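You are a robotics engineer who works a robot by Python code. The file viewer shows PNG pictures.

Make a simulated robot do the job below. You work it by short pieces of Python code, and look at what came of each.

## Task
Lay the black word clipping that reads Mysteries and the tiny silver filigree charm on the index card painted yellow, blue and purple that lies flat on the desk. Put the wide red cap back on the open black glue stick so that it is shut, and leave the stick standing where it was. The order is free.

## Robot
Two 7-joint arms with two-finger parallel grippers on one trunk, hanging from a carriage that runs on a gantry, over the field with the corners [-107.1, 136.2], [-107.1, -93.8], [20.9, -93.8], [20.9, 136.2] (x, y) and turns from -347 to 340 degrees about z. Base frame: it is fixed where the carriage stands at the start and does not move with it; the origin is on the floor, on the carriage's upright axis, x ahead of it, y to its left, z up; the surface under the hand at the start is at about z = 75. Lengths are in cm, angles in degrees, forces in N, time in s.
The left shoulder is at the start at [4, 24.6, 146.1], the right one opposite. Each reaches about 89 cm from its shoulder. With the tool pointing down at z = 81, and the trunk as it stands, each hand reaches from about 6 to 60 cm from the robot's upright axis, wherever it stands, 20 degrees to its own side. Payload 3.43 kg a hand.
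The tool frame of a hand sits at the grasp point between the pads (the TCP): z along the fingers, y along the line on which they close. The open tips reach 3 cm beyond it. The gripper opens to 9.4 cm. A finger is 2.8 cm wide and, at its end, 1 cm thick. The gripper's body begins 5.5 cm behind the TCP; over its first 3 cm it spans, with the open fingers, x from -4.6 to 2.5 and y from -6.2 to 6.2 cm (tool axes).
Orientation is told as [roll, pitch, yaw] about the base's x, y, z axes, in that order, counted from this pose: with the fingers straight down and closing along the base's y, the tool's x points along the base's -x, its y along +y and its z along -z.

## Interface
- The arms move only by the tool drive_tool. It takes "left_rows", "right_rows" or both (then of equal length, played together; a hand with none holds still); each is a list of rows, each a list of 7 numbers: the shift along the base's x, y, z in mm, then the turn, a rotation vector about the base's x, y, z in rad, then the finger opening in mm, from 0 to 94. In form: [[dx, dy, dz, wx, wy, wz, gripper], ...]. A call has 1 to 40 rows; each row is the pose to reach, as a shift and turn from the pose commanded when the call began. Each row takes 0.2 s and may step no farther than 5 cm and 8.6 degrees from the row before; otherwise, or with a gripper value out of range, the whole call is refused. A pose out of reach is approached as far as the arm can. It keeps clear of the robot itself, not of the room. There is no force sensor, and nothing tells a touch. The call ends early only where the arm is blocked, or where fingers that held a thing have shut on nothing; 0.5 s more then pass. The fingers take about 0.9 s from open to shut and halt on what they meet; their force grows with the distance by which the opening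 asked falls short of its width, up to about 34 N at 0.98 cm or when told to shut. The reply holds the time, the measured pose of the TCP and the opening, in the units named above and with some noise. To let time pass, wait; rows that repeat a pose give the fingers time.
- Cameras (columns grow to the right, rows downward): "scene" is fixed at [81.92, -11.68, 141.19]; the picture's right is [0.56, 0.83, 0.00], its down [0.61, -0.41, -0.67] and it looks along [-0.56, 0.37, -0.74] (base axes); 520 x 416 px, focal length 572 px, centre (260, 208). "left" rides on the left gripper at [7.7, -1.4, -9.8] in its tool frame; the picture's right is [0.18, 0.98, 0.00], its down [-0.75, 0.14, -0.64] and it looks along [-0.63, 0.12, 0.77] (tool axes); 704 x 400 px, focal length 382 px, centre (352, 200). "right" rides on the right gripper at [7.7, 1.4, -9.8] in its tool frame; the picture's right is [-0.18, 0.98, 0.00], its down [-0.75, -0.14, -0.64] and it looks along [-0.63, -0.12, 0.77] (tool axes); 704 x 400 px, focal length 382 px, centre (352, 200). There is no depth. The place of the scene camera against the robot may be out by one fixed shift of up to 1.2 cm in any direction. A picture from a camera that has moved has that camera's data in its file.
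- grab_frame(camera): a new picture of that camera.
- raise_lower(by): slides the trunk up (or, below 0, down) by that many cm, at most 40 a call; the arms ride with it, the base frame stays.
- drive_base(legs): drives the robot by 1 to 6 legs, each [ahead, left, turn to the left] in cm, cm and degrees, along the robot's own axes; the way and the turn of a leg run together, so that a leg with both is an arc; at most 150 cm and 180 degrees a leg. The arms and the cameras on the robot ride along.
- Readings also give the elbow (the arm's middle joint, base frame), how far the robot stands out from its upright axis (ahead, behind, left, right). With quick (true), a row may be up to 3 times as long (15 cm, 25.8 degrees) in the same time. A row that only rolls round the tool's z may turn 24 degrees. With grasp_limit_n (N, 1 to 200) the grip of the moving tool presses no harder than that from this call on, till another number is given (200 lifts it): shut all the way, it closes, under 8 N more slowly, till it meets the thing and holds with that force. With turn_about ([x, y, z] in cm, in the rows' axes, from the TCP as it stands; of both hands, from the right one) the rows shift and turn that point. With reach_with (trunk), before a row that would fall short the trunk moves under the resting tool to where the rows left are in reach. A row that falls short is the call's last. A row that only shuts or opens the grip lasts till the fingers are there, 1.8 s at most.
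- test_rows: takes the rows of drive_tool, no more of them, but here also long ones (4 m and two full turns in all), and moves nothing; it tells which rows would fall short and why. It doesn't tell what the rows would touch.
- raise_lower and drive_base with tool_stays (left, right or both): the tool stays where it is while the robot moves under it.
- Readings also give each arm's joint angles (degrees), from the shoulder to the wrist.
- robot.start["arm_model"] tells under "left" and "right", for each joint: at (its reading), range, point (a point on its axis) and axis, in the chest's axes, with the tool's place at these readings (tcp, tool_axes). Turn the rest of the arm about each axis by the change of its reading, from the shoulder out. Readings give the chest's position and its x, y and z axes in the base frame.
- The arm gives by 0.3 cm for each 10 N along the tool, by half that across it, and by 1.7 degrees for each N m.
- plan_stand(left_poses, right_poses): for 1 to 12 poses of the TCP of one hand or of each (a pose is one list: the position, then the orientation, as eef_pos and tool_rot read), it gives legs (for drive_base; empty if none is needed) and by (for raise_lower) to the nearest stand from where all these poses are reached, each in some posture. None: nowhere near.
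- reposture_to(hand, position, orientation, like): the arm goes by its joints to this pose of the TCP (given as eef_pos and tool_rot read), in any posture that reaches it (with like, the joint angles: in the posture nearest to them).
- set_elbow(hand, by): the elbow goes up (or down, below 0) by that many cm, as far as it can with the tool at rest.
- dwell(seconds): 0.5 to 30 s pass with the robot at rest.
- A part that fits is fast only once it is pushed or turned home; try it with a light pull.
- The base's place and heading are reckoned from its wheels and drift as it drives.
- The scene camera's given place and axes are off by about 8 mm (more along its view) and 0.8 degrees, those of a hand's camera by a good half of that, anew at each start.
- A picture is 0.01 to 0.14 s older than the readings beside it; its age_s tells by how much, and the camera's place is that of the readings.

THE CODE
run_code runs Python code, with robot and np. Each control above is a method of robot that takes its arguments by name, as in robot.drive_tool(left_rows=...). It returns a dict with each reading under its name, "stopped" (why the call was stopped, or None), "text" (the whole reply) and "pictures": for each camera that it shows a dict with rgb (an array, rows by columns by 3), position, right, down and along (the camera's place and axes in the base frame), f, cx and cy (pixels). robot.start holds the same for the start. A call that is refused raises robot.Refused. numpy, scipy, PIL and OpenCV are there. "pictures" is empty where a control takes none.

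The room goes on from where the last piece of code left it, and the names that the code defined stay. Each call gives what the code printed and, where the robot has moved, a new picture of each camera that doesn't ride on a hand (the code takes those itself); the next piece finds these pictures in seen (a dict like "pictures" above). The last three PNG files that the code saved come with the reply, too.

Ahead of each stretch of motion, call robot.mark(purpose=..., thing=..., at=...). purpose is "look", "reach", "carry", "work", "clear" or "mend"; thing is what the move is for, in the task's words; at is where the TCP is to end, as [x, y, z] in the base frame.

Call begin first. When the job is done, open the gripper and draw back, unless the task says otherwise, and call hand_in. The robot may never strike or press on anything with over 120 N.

Request:
begin()

```text
The code runs in /workdir/runs/start0.
clock: 0.0
left_eef_pos: [42.14, 30.51, 96.87]
left_tool_rot: [0.1, 0.0, 0.1]
left_finger_gap: 9.4
left_joint angles: [-1.1, 0.6, 7.4, 101.8, 3.9, -100.8, -11.1]
left_elbow: [6.43, 25.56, 112.38]
right_eef_pos: [46.12, -3.87, 103.3]
right_tool_rot: [0.1, -0.1, 0.0]
right_finger_gap: 9.4
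right_joint angles: [14.1, -5.1, -28.3, 93.0, 7.5, -108.0, 21.5]
right_elbow: [15.14, -19.99, 114.24]
trunk travel left (down, up): [-69.4, 8.7]
robot x, y, heading: [0.45, -0.04, -0.0]
stands out: [51.2, 9.4, 36.7, 30.8]
chest position: [0.04, 0.05, 146.02]
chest axes: [[1.0, 0.0, 0.0], [0.0, 1.0, 0.0], [0.0, 0.0, 1.0]]
at 0 s; pictures: scene
```

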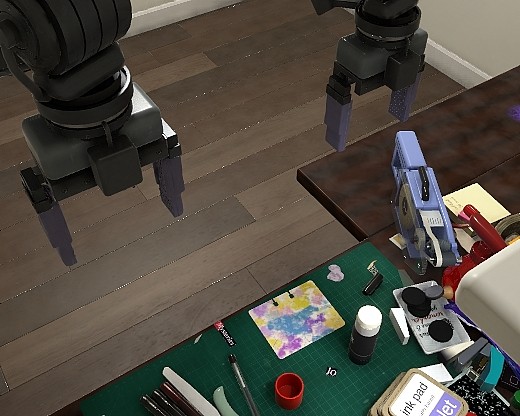

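```python
from PIL import Image
import cv2
print(robot.start.keys())
def save(p,name,scale=2,crop=None):
    im=Image.fromarray(np.asarray(p['rgb']).astype(np.uint8))
    if crop: im=im.crop(crop)
    im=im.resize((int(im.width*scale),int(im.height*scale)),Image.LANCZOS)
    im.save(name)
P={}
for c in ['scene','left','right']:
    r=robot.grab_frame(camera=c)
    P[c]=r['pictures'][c]
    print(c,{k:v for k,v in P[c].items() if k!='rgb'})
    save(P[c],c+'.png',2)
print(r['text'])
print(robot.start['arm_model'])
```

```text
dict_keys(['stopped', 'text', 'clock', 'left_eef_pos', 'left_tool_rot', 'left_finger_gap', 'left_joint angles', 'left_elbow', 'right_eef_pos', 'right_tool_rot', 'right_finger_gap', 'right_joint angles', 'right_elbow', 'trunk travel left (down, up)', 'robot x, y, heading', 'stands out', 'chest position', 'chest axes', 'pictures', 'arm_model'])
scene {'position': array([ 81.92, -11.68, 141.19]), 'right': array([0.5556, 0.8315, 0.    ]), 'down': array([ 0.6141, -0.4104, -0.6741]), 'along': array([-0.5605,  0.3745, -0.7386]), 'f': 571.5, 'cx': 260.0, 'cy': 208.0, 'age_s': 0.109}
left {'position': array([ 34.38,  28.88, 106.83]), 'right': array([-0.185 ,  0.9827,  0.0012]), 'down': array([0.7544, 0.1413, 0.6411]), 'along': array([ 0.6298,  0.1196, -0.7675]), 'f': 381.5, 'cx': 352.0, 'cy': 200.0, 'age_s': 0.12}
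right {'position': array([ 38.6 ,  -2.47, 113.05]), 'right': array([0.1834, 0.983 , 0.0011]), 'down': array([ 0.7527, -0.1412,  0.6431]), 'along': array([ 0.6324, -0.1171, -0.7658]), 'f': 381.5, 'cx': 352.0, 'cy': 200.0, 'age_s': 0.123}
taken
{'left': {'at': [-1.14, 0.58, 7.37, 101.85, 3.86, -100.82, -11.15], 'range': [[-66.0, 170.0], [-23.0, 147.0], [-147.0, 147.0], [2.0, 144.0], [-84.0, 84.0], [-115.0, 115.0], [-172.0, 172.0]], 'point': [[4.0, 17.32, 0.0], [4.0, 24.62, 0.0], [3.8, 24.72, -10.16], [6.43, 25.36, -33.93], [34.59, 28.97, -31.7], [42.12, 30.45, -30.23], [42.12, 30.45, -35.73]], 'axis': [[0.0, -1.0, 0.0], [0.9998, 0.0, -0.0198], [0.0198, -0.0102, 0.9998], [0.128, -0.9917, -0.0127], [-0.1841, -0.0363, 0.9822], [0.1932, -0.9812, 0.0], [0.0001, 0.0, 1.0]], 'slides': [False, False, False, False, False, False, False], 'tcp': [42.12, 30.45, -49.23], 'tool_axes': [[-1.0, 0.0001, 0.0001], [0.0001, 1.0, 0.0], [-0.0001, 0.0, -1.0]]}, 'right': {'at': [14.12, -5.06, -28.3, 93.05, 7.51, -107.99, 21.47], 'range': [[-66.0, 170.0], [-23.0, 147.0], [-147.0, 147.0], [2.0, 144.0], [-84.0, 84.0], [-115.0, 115.0], [-172.0, 172.0]], 'point': [[4.0, -17.32, 0.0], [4.0, -24.62, 0.0], [6.47, -23.72, -9.82], [14.87, -20.16, -31.93], [39.25, -6.59, -26.23], [46.17, -3.87, -23.82], [46.17, -3.87, -29.32]], 'axis': [[0.0, -1.0, 0.0], [-0.9698, 0.0, -0.244], [0.243, 0.0881, -0.966], [0.4787, -0.8771, 0.0404], [0.2875, 0.1131, -0.9511], [0.3661, -0.9306, 0.0], [0.0001, 0.0, -1.0]], 'slides': [False, False, False, False, False, False, False], 'tcp': [46.17, -3.87, -42.82], 'tool_axes': [[-1.0, -0.0001, -0.0001], [-0.0001, 1.0, 0.0], [0.0001, 0.0, -1.0]]}}
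at 0 s; pictures: scene.png, left.png, right.png
```

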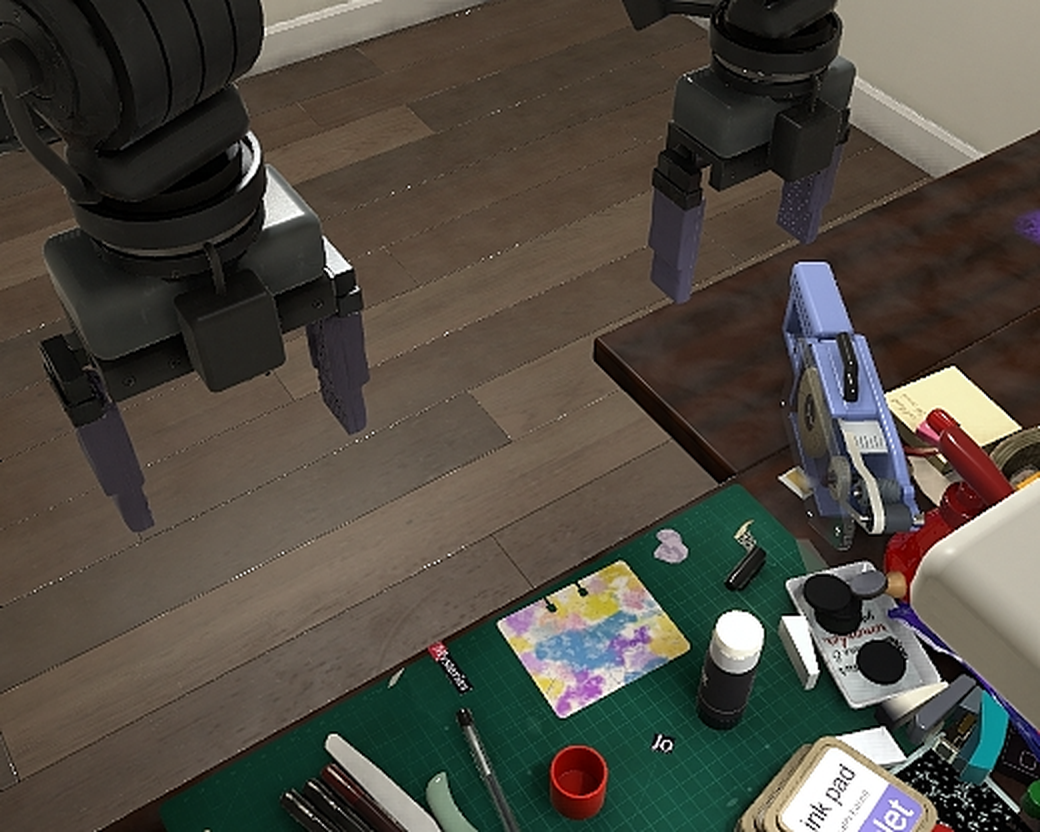

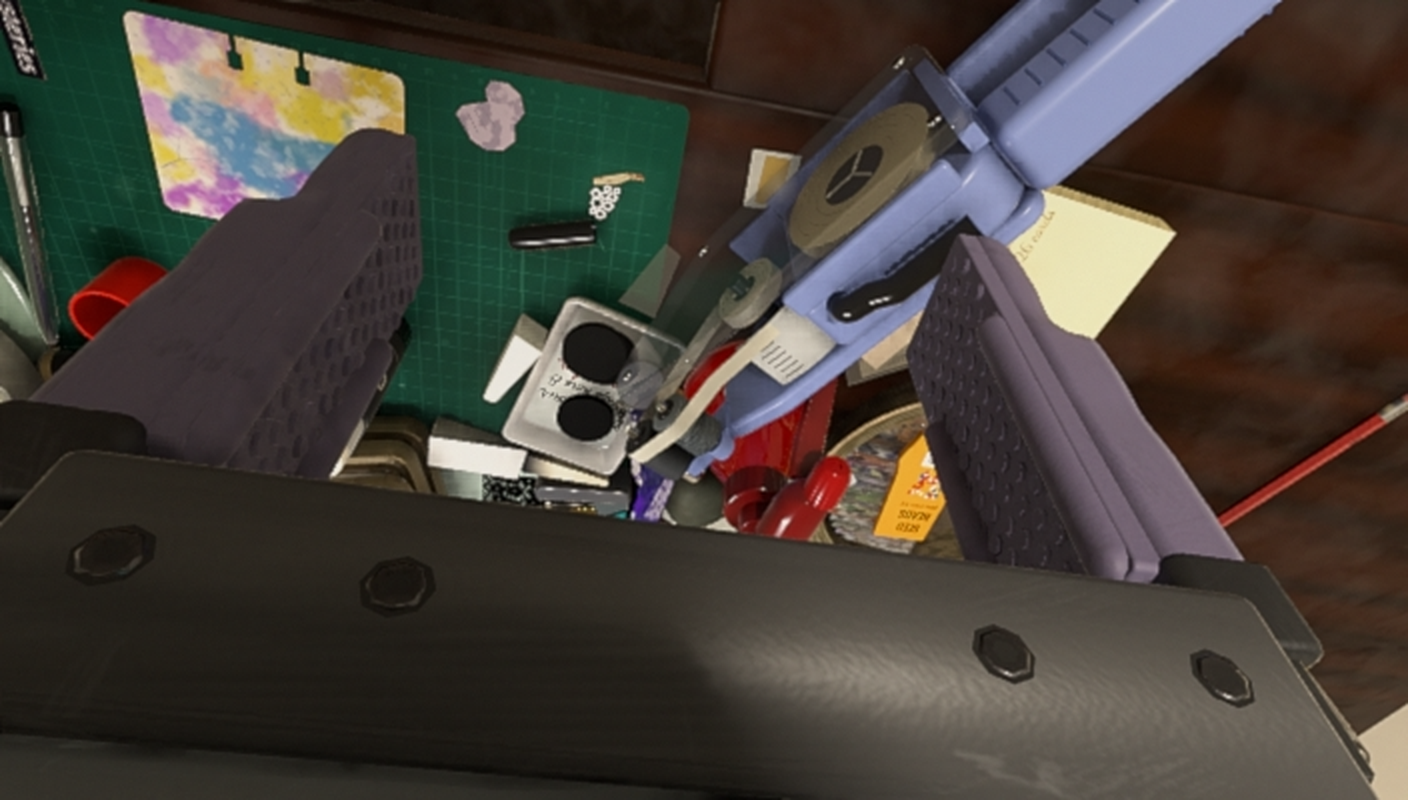

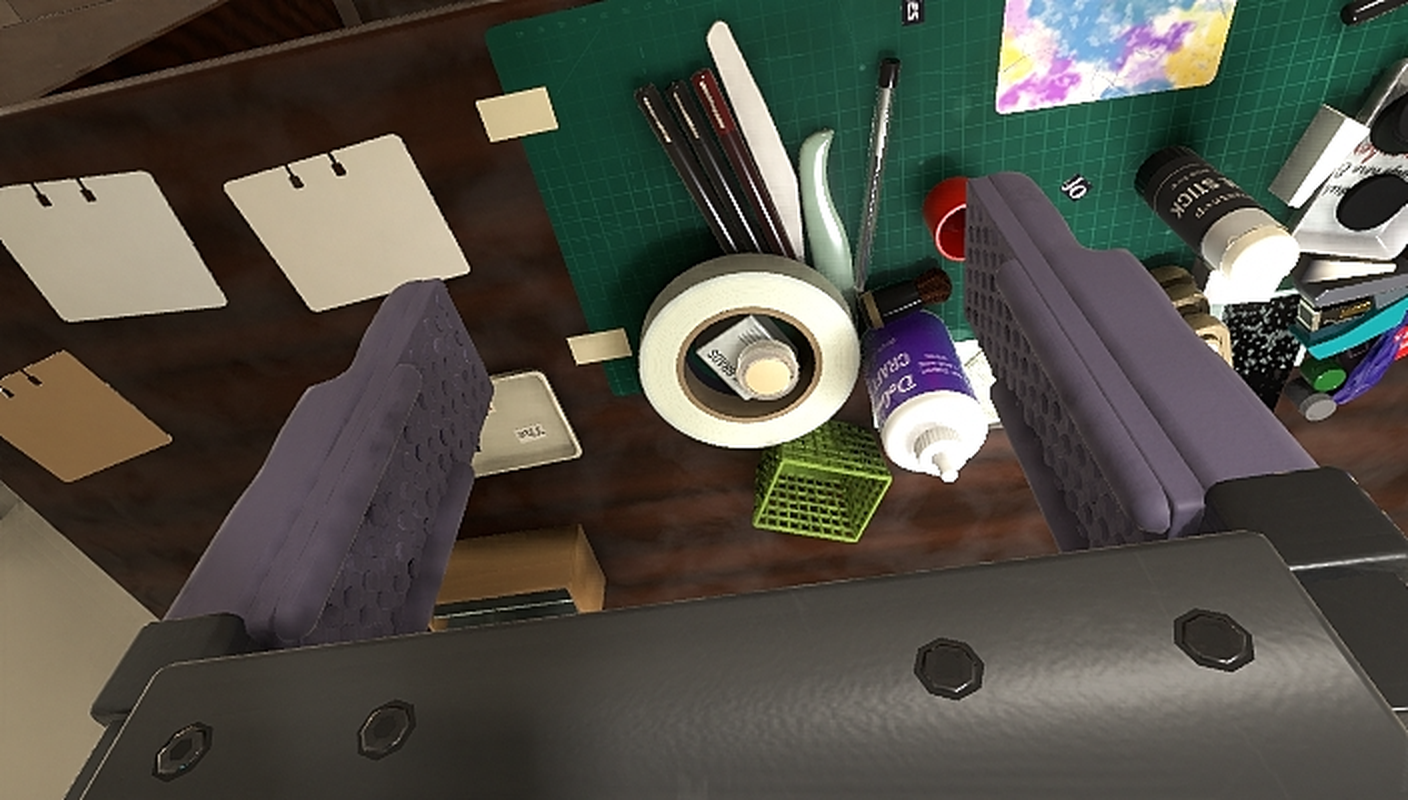

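```python
def ray(p,u,v):
    d=np.array(p['along'])+np.array(p['right'])*(u-p['cx'])/p['f']+np.array(p['down'])*(v-p['cy'])/p['f']
    return np.array(p['position'],float),d/np.linalg.norm(d)
def onz(p,u,v,z):
    o,d=ray(p,u,v); return o+d*(z-o[2])/d[2]
def proj(p,X):
    q=np.array(X,float)-p['position']; w=q@p['along']
    return np.array([p['cx']+p['f']*(q@p['right'])/w,p['cy']+p['f']*(q@p['down'])/w])
def tri(obs):
    A=np.zeros((3,3));b=np.zeros(3)
    for p,u,v in obs:
        o,d=ray(p,u,v);M=np.eye(3)-np.outer(d,d);A+=M;b+=M@o
    X=np.linalg.solve(A,b)
    return X,[np.round(proj(p,X)-[u,v],1) for p,u,v in obs]
def zoom(p,name,crop,scale,step=10):
    from PIL import ImageDraw
    im=Image.fromarray(np.asarray(p['rgb']).astype(np.uint8)).crop(crop)
    im=im.resize((im.width*scale,im.height*scale),Image.BICUBIC)
    d=ImageDraw.Draw(im)
    for x in range((crop[0]//step+1)*step,crop[2],step):
        d.line([((x-crop[0])*scale,0),((x-crop[0])*scale,8)],fill=(255,255,0)); d.text(((x-crop[0])*scale+2,8),str(x),fill=(255,255,0))
    for y in range((crop[1]//step+1)*step,crop[3],step):
        d.line([(0,(y-crop[1])*scale),(8,(y-crop[1])*scale)],fill=(255,255,0)); d.text((10,(y-crop[1])*scale-4),str(y),fill=(255,255,0))
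    im.save(name)
np.set_printoptions(precision=2,suppress=True)
zoom(P['scene'],'a.png',(180,270,360,416),7)
zoom(P['scene'],'b.png',(310,240,430,380),8)
zoom(P['left'],'c.png',(210,20,370,150),8)
```

```text
at 0 s; pictures: a.png, b.png, c.png
```

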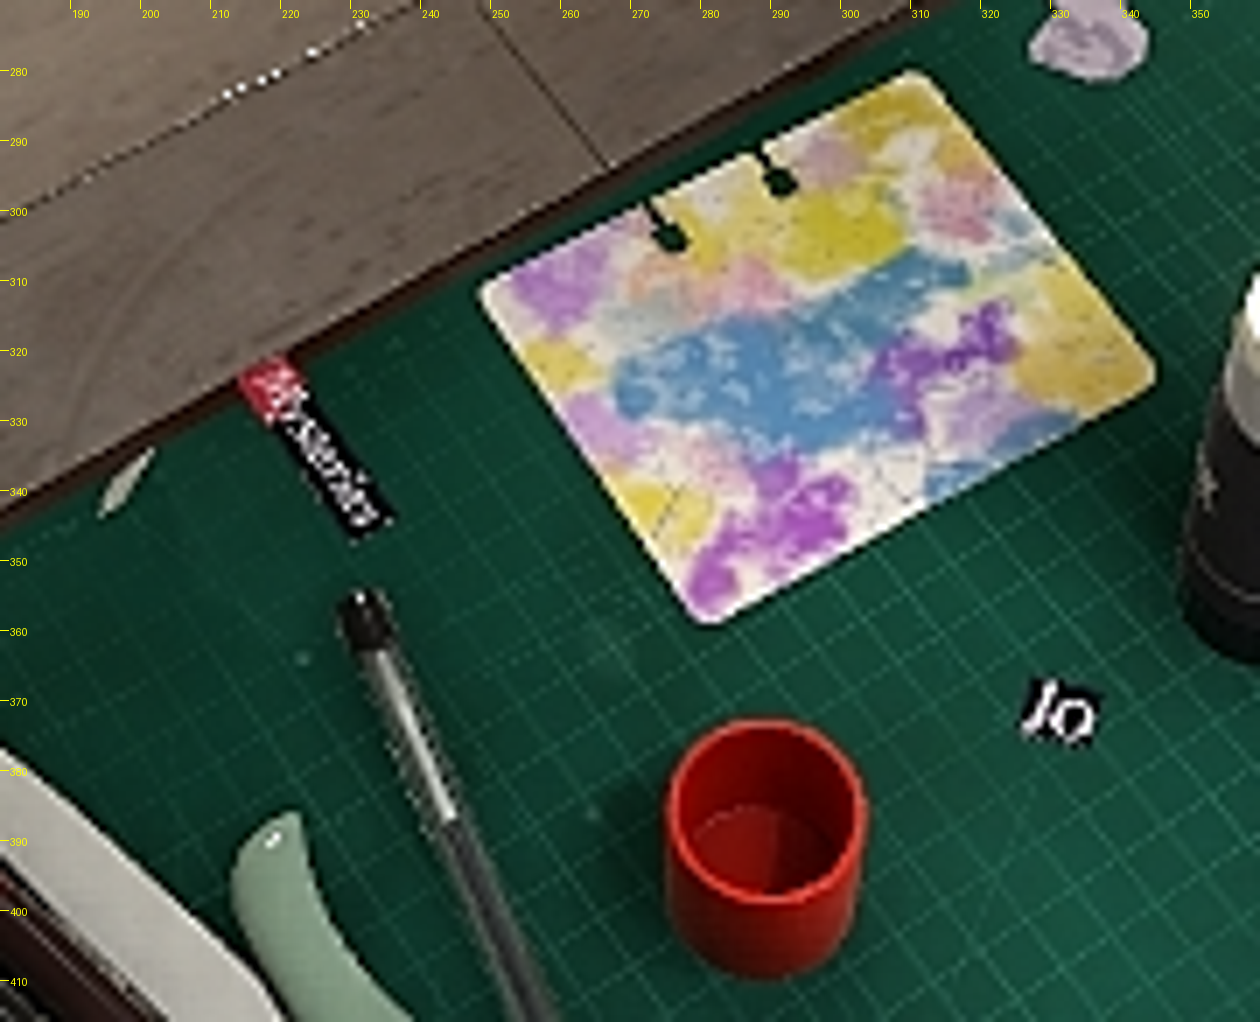

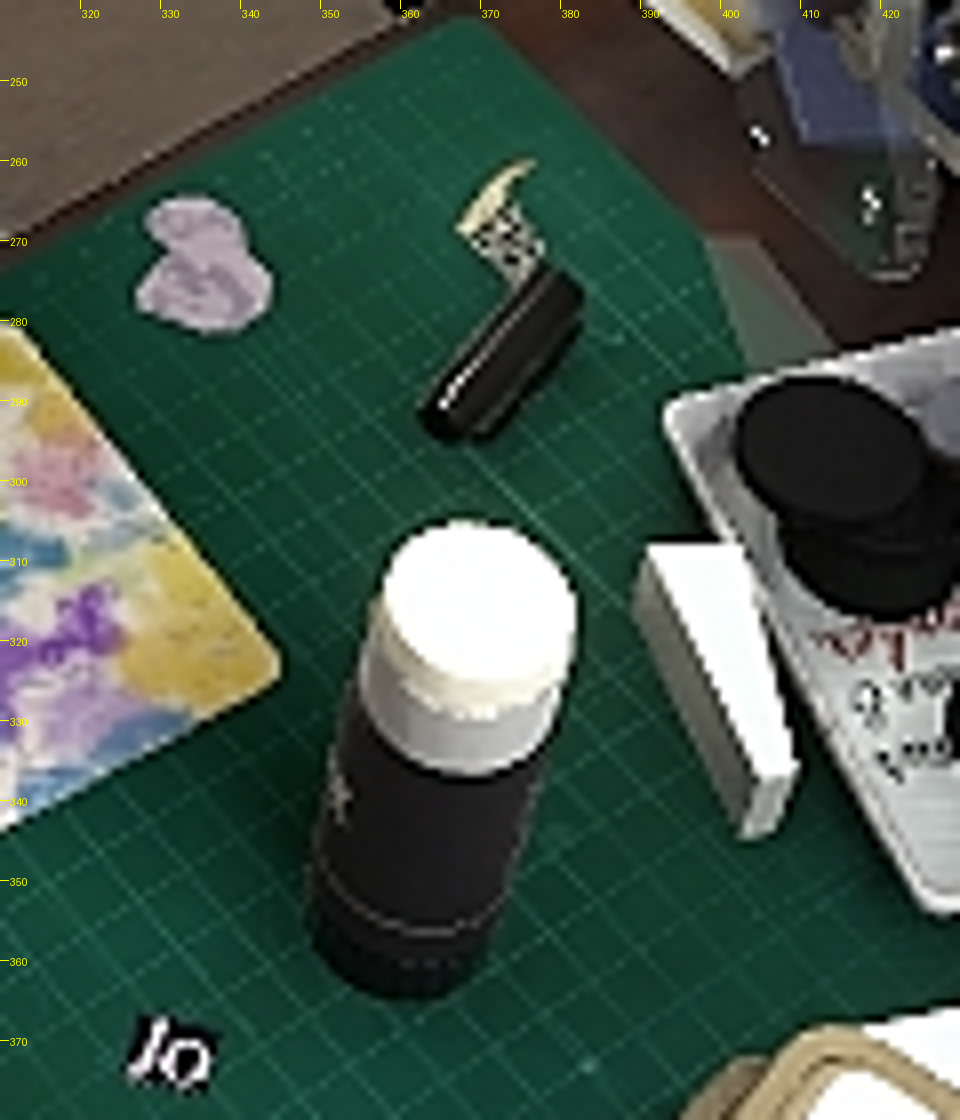

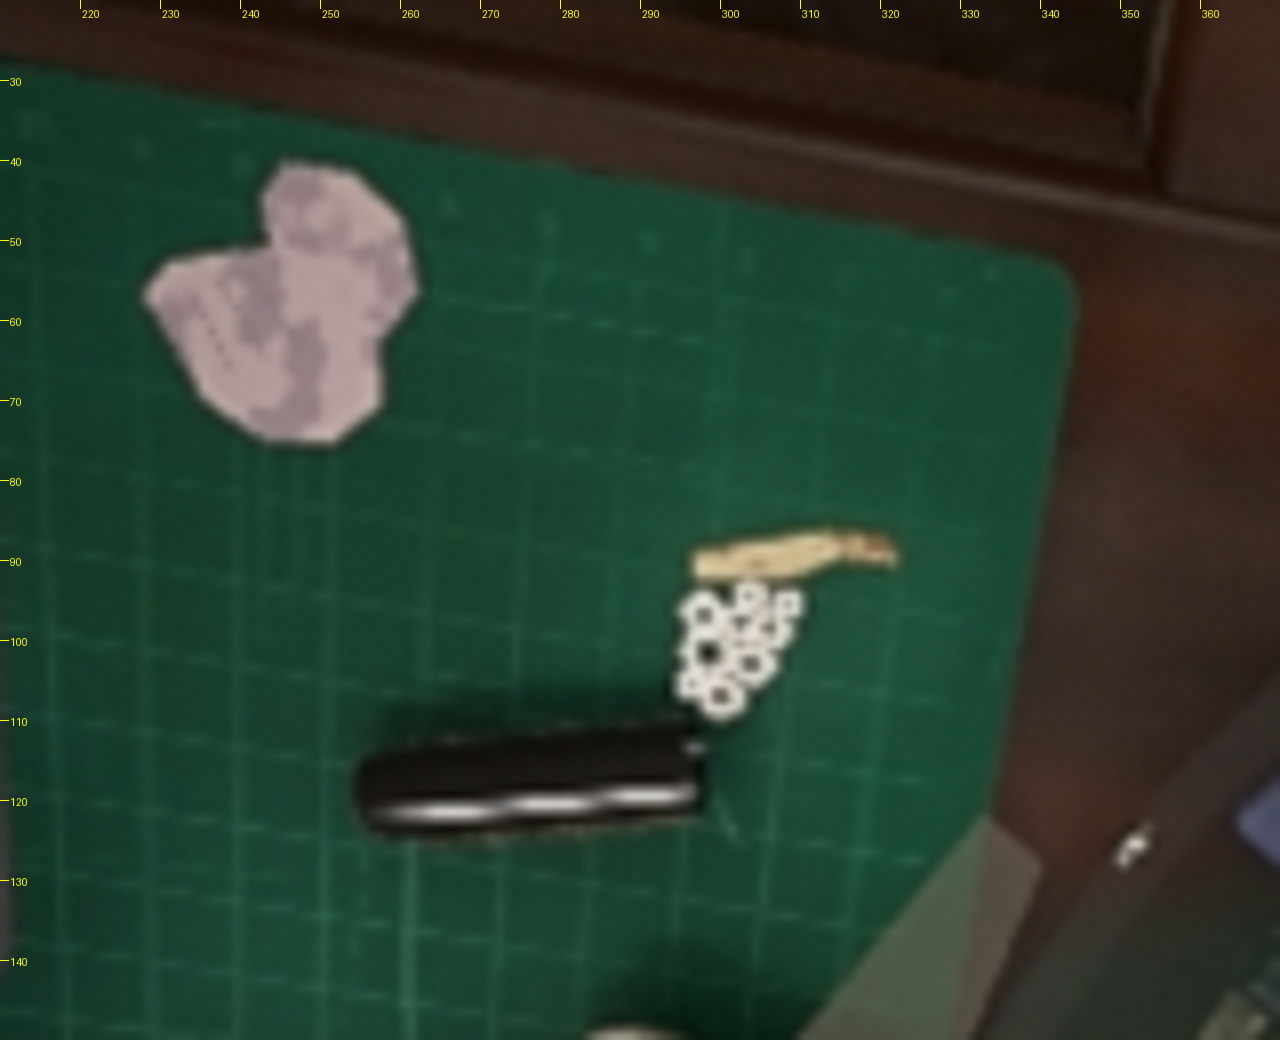

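```python
zoom(P['left'],'a.png',(0,0,220,180),6)
zoom(P['right'],'b.png',(420,0,680,170),5)
zoom(P['scene'],'c.png',(340,110,520,416),4,20)
```

```text
at 0 s; pictures: a.png, b.png, c.png
```

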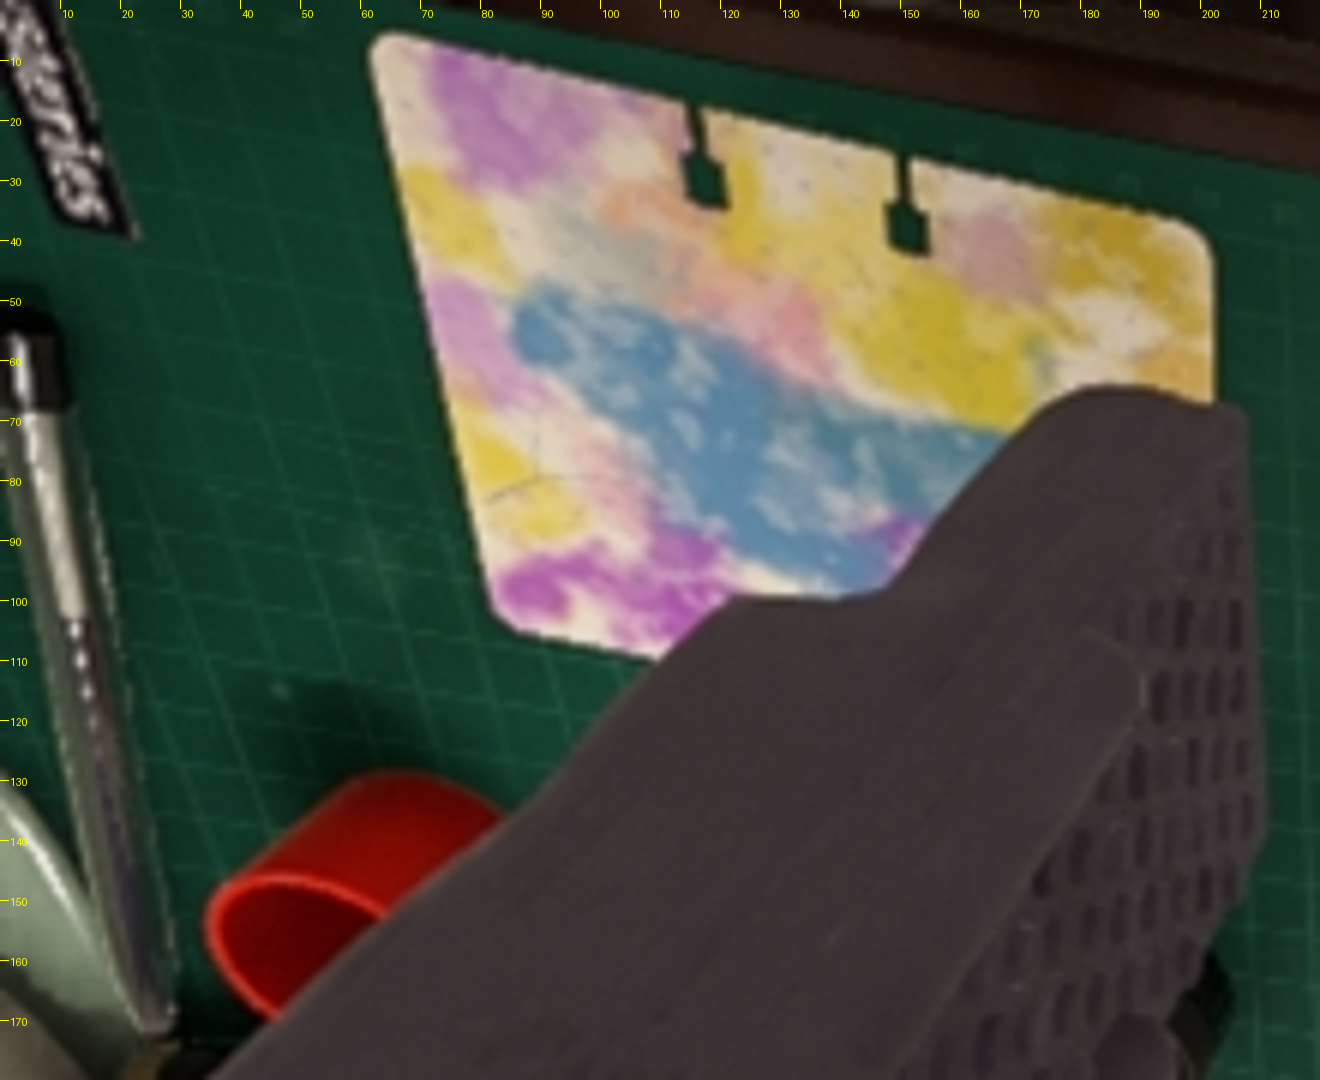

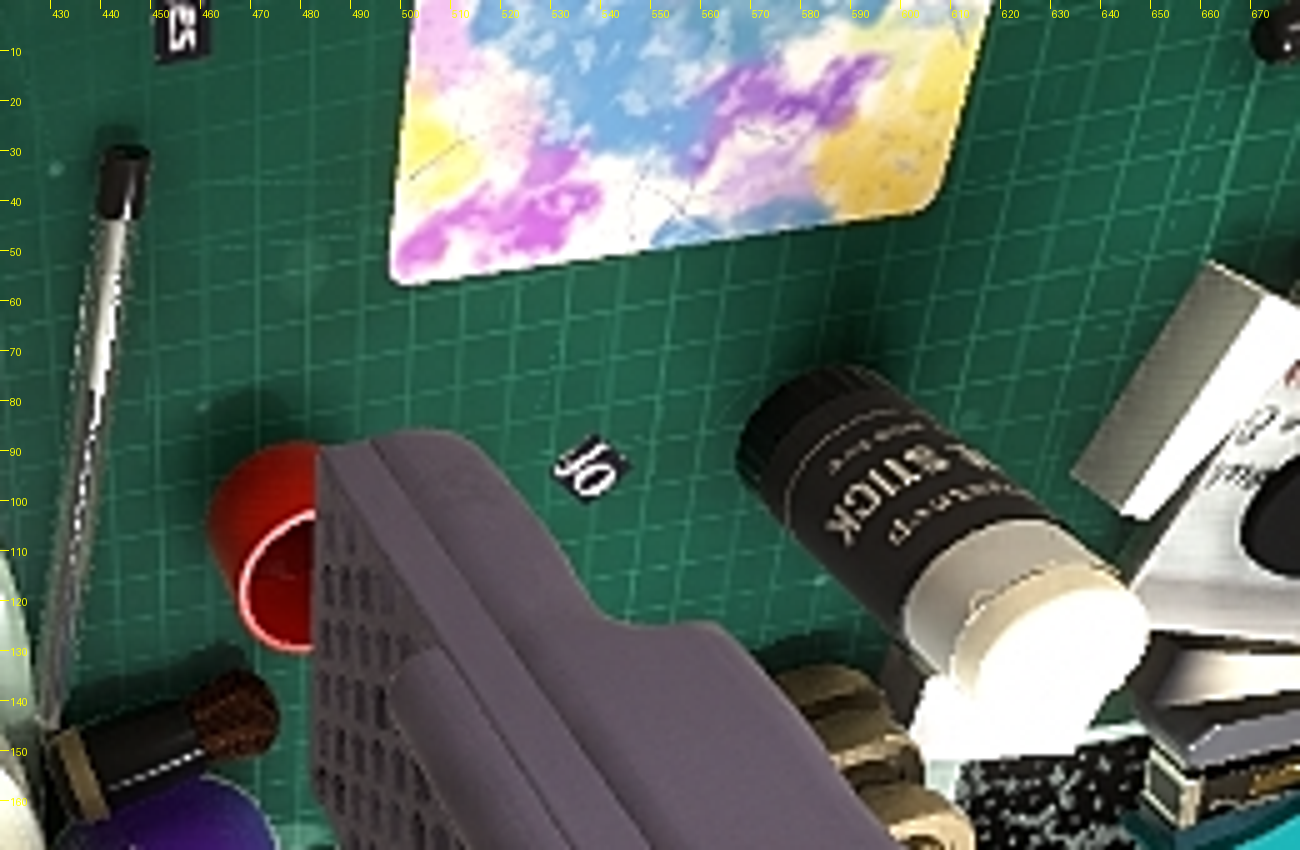

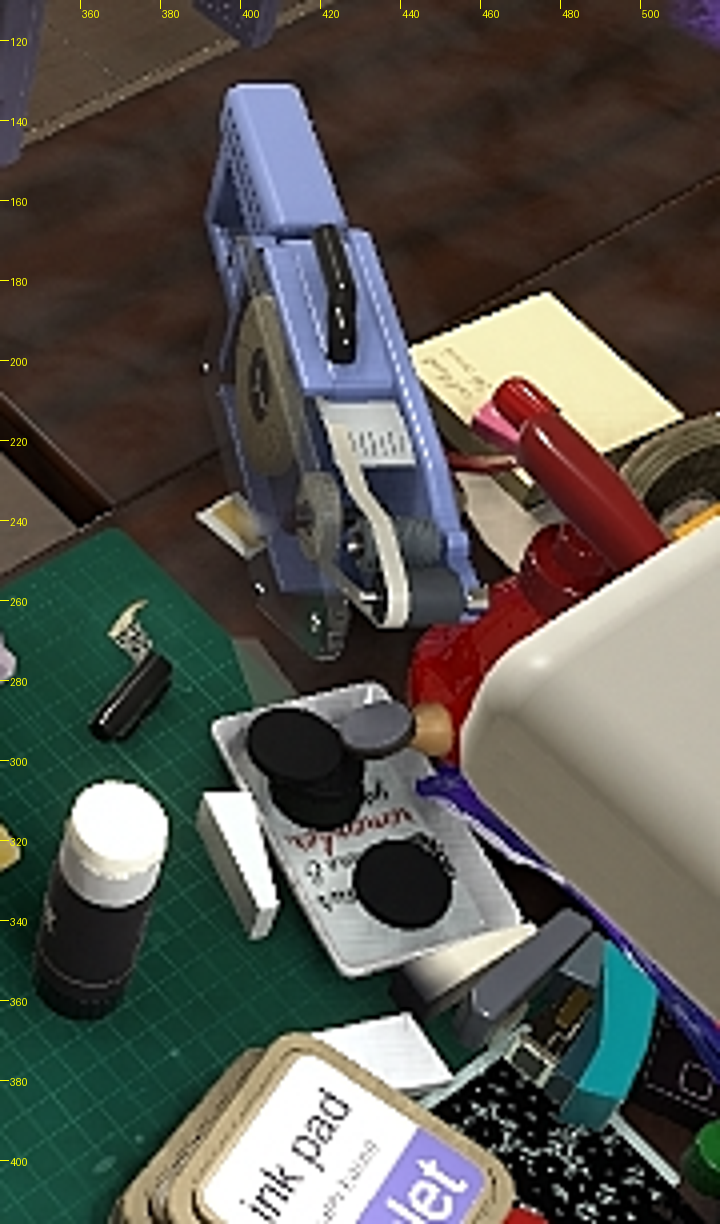

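```python
S,L,R=P['scene'],P['left'],P['right']
F={
'card_near_right':[(S,248,311.3),(L,61.5,5.3)],
'card_near_left':[(S,310.5,279.7),(L,201,38.3)],
'card_far_right':[(S,280.7,359.3),(L,83,104),(R,498.3,56.5)],
'card_far_left':[(S,345.5,323.5),(R,607,41)],
'slot1':[(S,275.7,303.7),(L,117.3,30)],
'slot2':[(S,291.3,295.7),(L,151.2,38)],
'clip_far_left':[(S,236.3,344.3),(L,23,39.7),(R,462,11)],
'clip_far_right':[(S,230.5,347.3),(L,9.5,37),(R,451,12.7)],
'of':[(S,331.5,371.5),(R,538,93.7)],
'charm':[(S,373.5,270),(L,302,100.5)],
'scrap_l':[(S,367.5,269),(L,296.7,90.5)],
'scrap_r':[(S,377,260.3),(L,322,89.5)],
'purple_notch':[(S,330,271),(L,244,50.5)],
'stick_top':[(S,369.8,315.5),(R,631,131)],
'dot':[(S,223.2,364),(R,431,33.5)],
'dot2':[(S,264.7,386.2),(R,460.5,81.3),(L,46.5,114.7)],
'pencap_a':[(S,365.5,292),(L,255,119.5)],
'pencap_b':[(S,380.5,275.5),(L,298,116)],
}
for k,o in F.items():
    X,e=tri(o); print(k,X,e,' z75:',[onz(p,u,v,75.2)[:2] for p,u,v in o])
print(tri(F['card_far_right'][1:]),tri(F['clip_far_left'][1:]),tri(F['dot2'][1:]))
for n,(u,v) in dict(clipnr=(213.7,323.8),clipnl=(219.8,320.4),edge1=(180,342),edge2=(310,270),mat1=(180,345.5),mat2=(317,270),capbot=(288.5,396)).items(): print(n,onz(S,u,v,75.2))
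```

```text
card_near_right [45.99  9.43 75.42] [array([-6. , -1.8]), array([11.2,  9.5])]  z75: [array([46.55, 10.01]), array([45.51,  8.65])]
card_near_left [46.57 19.48 75.23] [array([-5.8, -0.6]), array([8.2, 8.3])]  z75: [array([47.1, 20.1]), array([46.04, 18.86])]
card_far_right [54.21  9.04 75.5 ] [array([-6.1, -2. ]), array([9.9, 7.4]), array([-1.6, -0. ])]  z75: [array([54.73,  9.62]), array([53.79,  8.16]), array([54.37,  9.29])]
card_far_left [55.04 19.91 74.57] [array([-0.4,  0.4]), array([ 0.9, -0.1])]  z75: [array([55.27, 19.7 ]), array([54.77, 19.47])]
slot1 [47.1  13.16 75.38] [array([-6.1, -1.3]), array([9.9, 8.8])]  z75: [array([47.63, 13.79]), array([46.61, 12.44])]
slot2 [47.25 15.65 75.35] [array([-6., -1.]), array([9.1, 8.5])]  z75: [array([47.76, 16.3 ]), array([46.75, 14.97])]
clip_far_left [49.32  5.64 75.39] [array([-5.2, -2.1]), array([10.9,  9.3]), array([-1.1, -1.3])]  z75: [array([49.85,  6.09]), array([48.77,  4.89]), array([49.51,  5.78])]
clip_far_right [49.27  4.71 75.44] [array([-5.8, -1.9]), array([11.4,  9.5]), array([-0.4, -1.4])]  z75: [array([49.8 ,  5.24]), array([48.75,  3.91]), array([49.47,  4.79])]
of [59.43 13.98 74.68] [array([-0.7,  0.7]), array([ 1.3, -0. ])]  z75: [array([59.58, 13.9 ]), array([59.12, 13.62])]
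charm [50.38 27.91 75.13] [array([-5.3,  0.7]), array([6. , 6.2])]  z75: [array([50.74, 28.57]), array([49.85, 27.32])]
scrap_l [49.65 27.38 74.96] [array([-5.6,  0.6]), array([6.5, 6.8])]  z75: [array([50.13, 27.98]), array([49.01, 26.77])]
scrap_r [49.2  29.58 74.85] [array([-5.7,  0.8]), array([6.5, 6.9])]  z75: [array([49.72, 30.14]), array([48.51, 28.93])]
purple_notch [46.93 22.78 75.07] [array([-5.3, -0.2]), array([7. , 7.3])]  z75: [array([47.44, 23.32]), array([46.38, 22.24])]
stick_top [59.54 18.49 83.82] [array([-0.7,  0.8]), array([1.7, 0. ])]  z75: [array([56.13, 23.17]), array([65.67, 24.47])]
dot [51.11  3.13 74.88] [array([-1.4,  0.8]), array([ 2.1, -0. ])]  z75: [array([51.26,  3.26]), array([50.97,  2.89])]
dot2 [56.03  5.43 75.41] [array([-6., -2.]), array([-1.5, -0.9]), array([9.8, 7.5])]  z75: [array([56.57,  5.94]), array([56.25,  5.62]), array([55.52,  4.63])]
pencap_a [52.78 24.05 75.78] [array([-6.5,  0.5]), array([7.3, 7.1])]  z75: [array([52.96, 25.16]), array([52.51, 23.27])]
pencap_b [51.81 27.78 75.52] [array([-5.9,  0.8]), array([6.5, 6.5])]  z75: [array([52.01, 28.75]), array([51.43, 27.12])]
(array([53.53,  8.84, 76.29]), [array([0.8, 4.2]), array([-1. , -3.7])]) (array([48.84,  5.5 , 76.05]), [array([1.7, 5.7]), array([-1.1, -4.9])]) (array([55.36,  5.3 , 76.16]), [array([-1.2, -4.1]), array([1. , 4.7])])
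clipnr [45.65  5.21 75.2 ]
clipnl [45.65  6.14 75.2 ]
edge1 [45.54  0.23 75.2 ]
edge2 [45.72 21.06 75.2 ]
mat1 [45.98 -0.01 75.2 ]
mat2 [46.27 21.89 75.2 ]
capbot [59.19  7.63 75.2 ]
at 0 s; pictures: none, as the robot has not moved
```

```python
from scipy.spatial.transform import Rotation as Rot
R0=np.diag([-1.,1,-1])
def toolR(rpy): return Rot.from_euler('xyz',rpy,degrees=True).as_matrix()@R0
for c in ['left','right']:
    for i in range(4):
        r=robot.grab_frame(camera=c);p=r['pictures'][c]
        print(c,p['position'],np.round(p['along'],4).tolist(),np.round(p['right'],4).tolist(), np.abs(p['rgb'].astype(float)-P[c]['rgb']).mean())
print(r.keys())
from PIL import ImageDraw
for c in ['left','right']:
    p=P[c];T=np.array(robot.start[c+'_eef_pos']);Rm=toolR(robot.start[c+'_tool_rot'])
    print(Rm.T@(p['position']-T),(Rm.T@p['right']).tolist(),(Rm.T@p['along']).tolist())
    for sy in (-1,1):
        for sx in (-1,1):
            print(c,sx,sy,proj(p,T+Rm@np.array([1.4*sx,4.7*sy,3])))
zoom(P['left'],'a.png',(90,40,620,300),3,20)
zoom(P['right'],'b.png',(90,60,620,340),3,20)
```

```text
left [ 34.38  28.88 106.83] [0.6298, 0.1196, -0.7675] [-0.185, 0.9827, 0.0012] 1.9972052556818183
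left [ 34.38  28.88 106.83] [0.6298, 0.1196, -0.7675] [-0.185, 0.9827, 0.0012] 3.2412985321969696
left [ 34.38  28.88 106.83] [0.6298, 0.1196, -0.7675] [-0.185, 0.9827, 0.0012] 4.601737689393939
left [ 34.38  28.88 106.83] [0.6298, 0.1196, -0.7675] [-0.185, 0.9827, 0.0012] 3.4711576704545455
right [ 38.6   -2.47 113.05] [0.6324, -0.1171, -0.7658] [0.1834, 0.983, 0.0011] 2.8287890625
right [ 38.6   -2.47 113.05] [0.6324, -0.1171, -0.7658] [0.1834, 0.983, 0.0011] 1.7620466382575757
right [ 38.6   -2.47 113.05] [0.6324, -0.1171, -0.7658] [0.1834, 0.983, 0.0011] 2.0455007102272726
right [ 38.6   -2.47 113.05] [0.6324, -0.1171, -0.7658] [0.1834, 0.983, 0.0011] 5.886740056818182
dict_keys(['stopped', 'text', 'taken', 'pictures'])
[ 7.76 -1.6  -9.96] [0.18328458404378994, 0.9830219861776026, 0.0005156969422286256] [-0.63000778203255, 0.11716089002645495, 0.7677056535070168]
left -1 -1 [234.75 154.55]
left 1 -1 [233.94  89.36]
left -1 1 [456.73 188.33]
left 1 1 [482.62 132.08]
[ 7.5   1.42 -9.76] [-0.18340164052709945, 0.9829998639962595, 0.000935753869242269] [-0.6310624643373582, -0.11843831847204184, 0.7666970332680151]
right -1 -1 [248.66 185.22]
right 1 -1 [222.3  127.33]
right -1 1 [475.8  150.67]
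right 1 1 [477.53  83.3 ]
at 0 s; pictures: a.png, b.png
```

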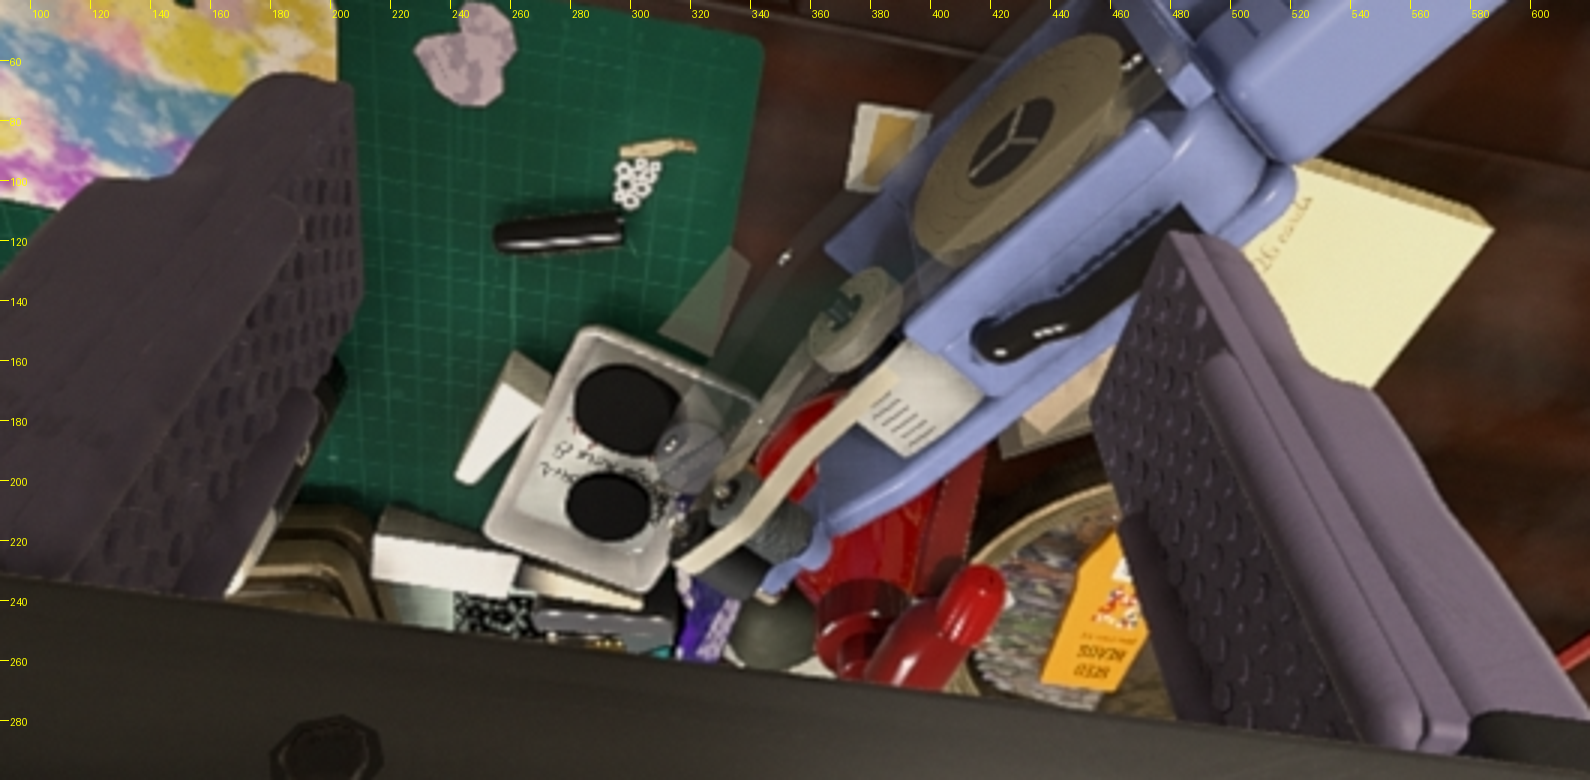

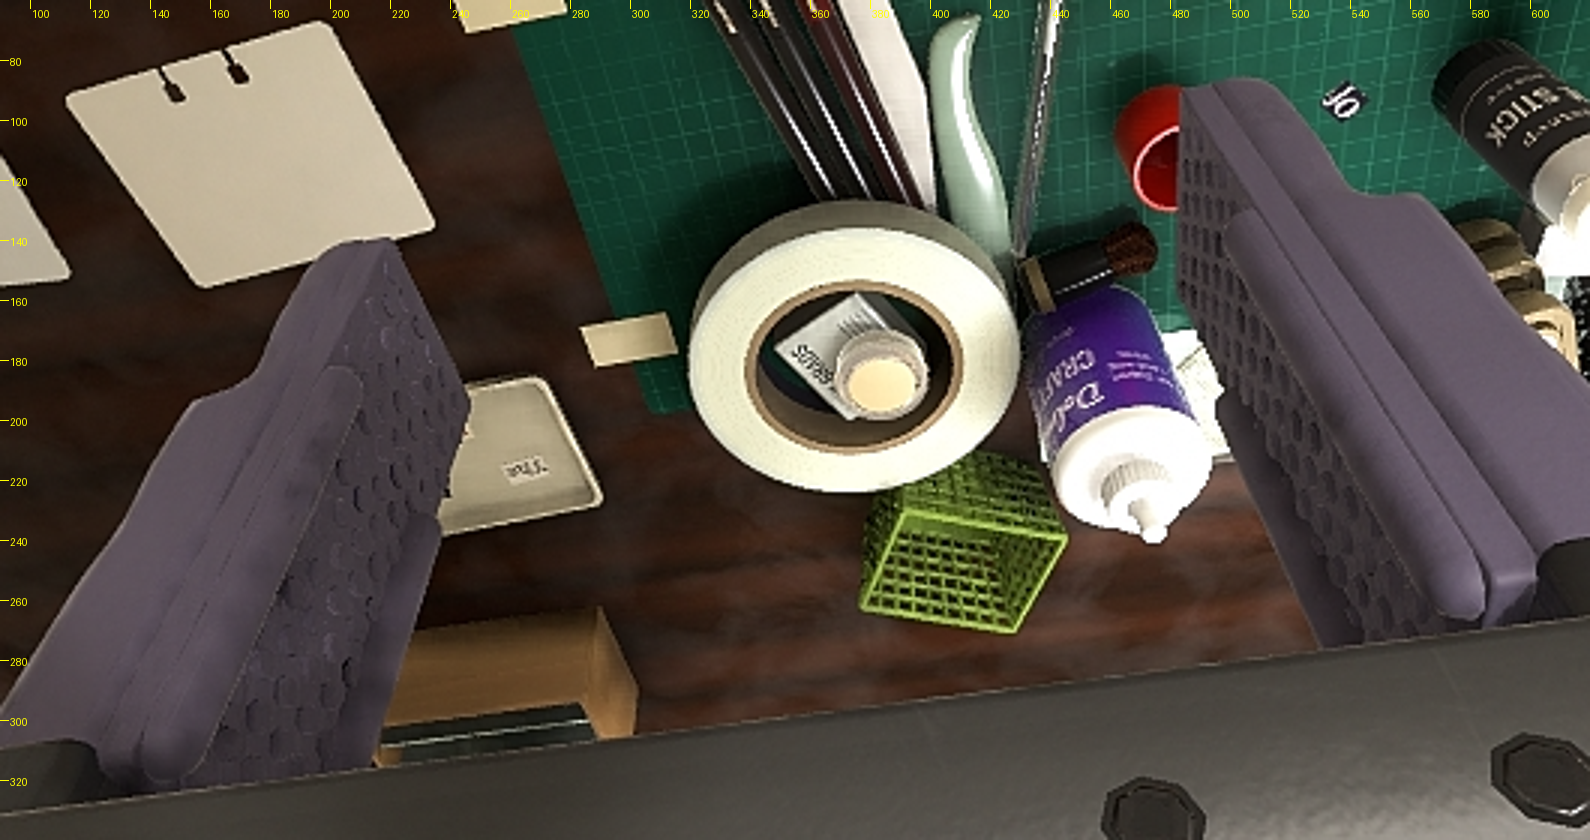

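```python
def grab(c,n=6):
    acc=0
    for i in range(n):
        p=robot.grab_frame(camera=c)['pictures'][c]; acc=acc+p['rgb'].astype(float)
    p=dict(p);p['rgb']=np.clip(acc/n,0,255); return p
def tiles(items,name,half=20,scale=8,gamma=0.6,cols=4):
    ims=[]
    for p,u,v in items:
        u0,v0=int(round(u))-half,int(round(v))-half
        a=(255*(np.asarray(p['rgb'])/255.)**gamma).astype(np.uint8)
        im=Image.fromarray(a).crop((u0,v0,u0+2*half,v0+2*half)).resize((2*half*scale,)*2,Image.BICUBIC)
        d=ImageDraw.Draw(im)
        for x in range((u0//10+1)*10,u0+2*half,10):
            d.line([((x-u0)*scale,0),((x-u0)*scale,8)],fill=(255,255,0)); d.text(((x-u0)*scale+2,8),str(x),fill=(255,255,0))
        for y in range((v0//10+1)*10,v0+2*half,10):
            d.line([(0,(y-v0)*scale),(8,(y-v0)*scale)],fill=(255,255,0)); d.text((10,(y-v0)*scale-4),str(y),fill=(255,255,0))
        x,y=(u-u0)*scale,(v-v0)*scale
        d.ellipse([x-2,y-2,x+2,y+2],fill=(0,255,255))
        d.rectangle([0,0,im.width-1,im.height-1],outline=(255,255,255))
        ims.append(im)
    W=2*half*scale; rows=(len(ims)+cols-1)//cols
    out=Image.new('RGB',(W*min(cols,len(ims)),W*rows))
    for i,im in enumerate(ims): out.paste(im,((i%cols)*W,(i//cols)*W))
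    out.save(name)
L0,R0p,S0=grab('left'),grab('right'),grab('scene')
tiles([(L0,207.5,68),(L0,211,139),(L0,480,117),(L0,453,177),(L0,55.5,277.5),(L0,198.5,293),(L0,502,327),(L0,611.5,338.5),(L0,36,226),(L0,624,298),(L0,190,114),(L0,491,160)],'a.png')
tiles([(R0p,220,140),(R0p,246.5,194),(R0p,483.5,89),(R0p,482.5,160),(R0p,91,375),(R0p,193,364.5),(R0p,474.5,334),(R0p,606.5,320),(R0p,82,334),(R0p,629,267),(R0p,210,187),(R0p,498,136)],'b.png')
```

```text
at 0 s; pictures: a.png, b.png
```

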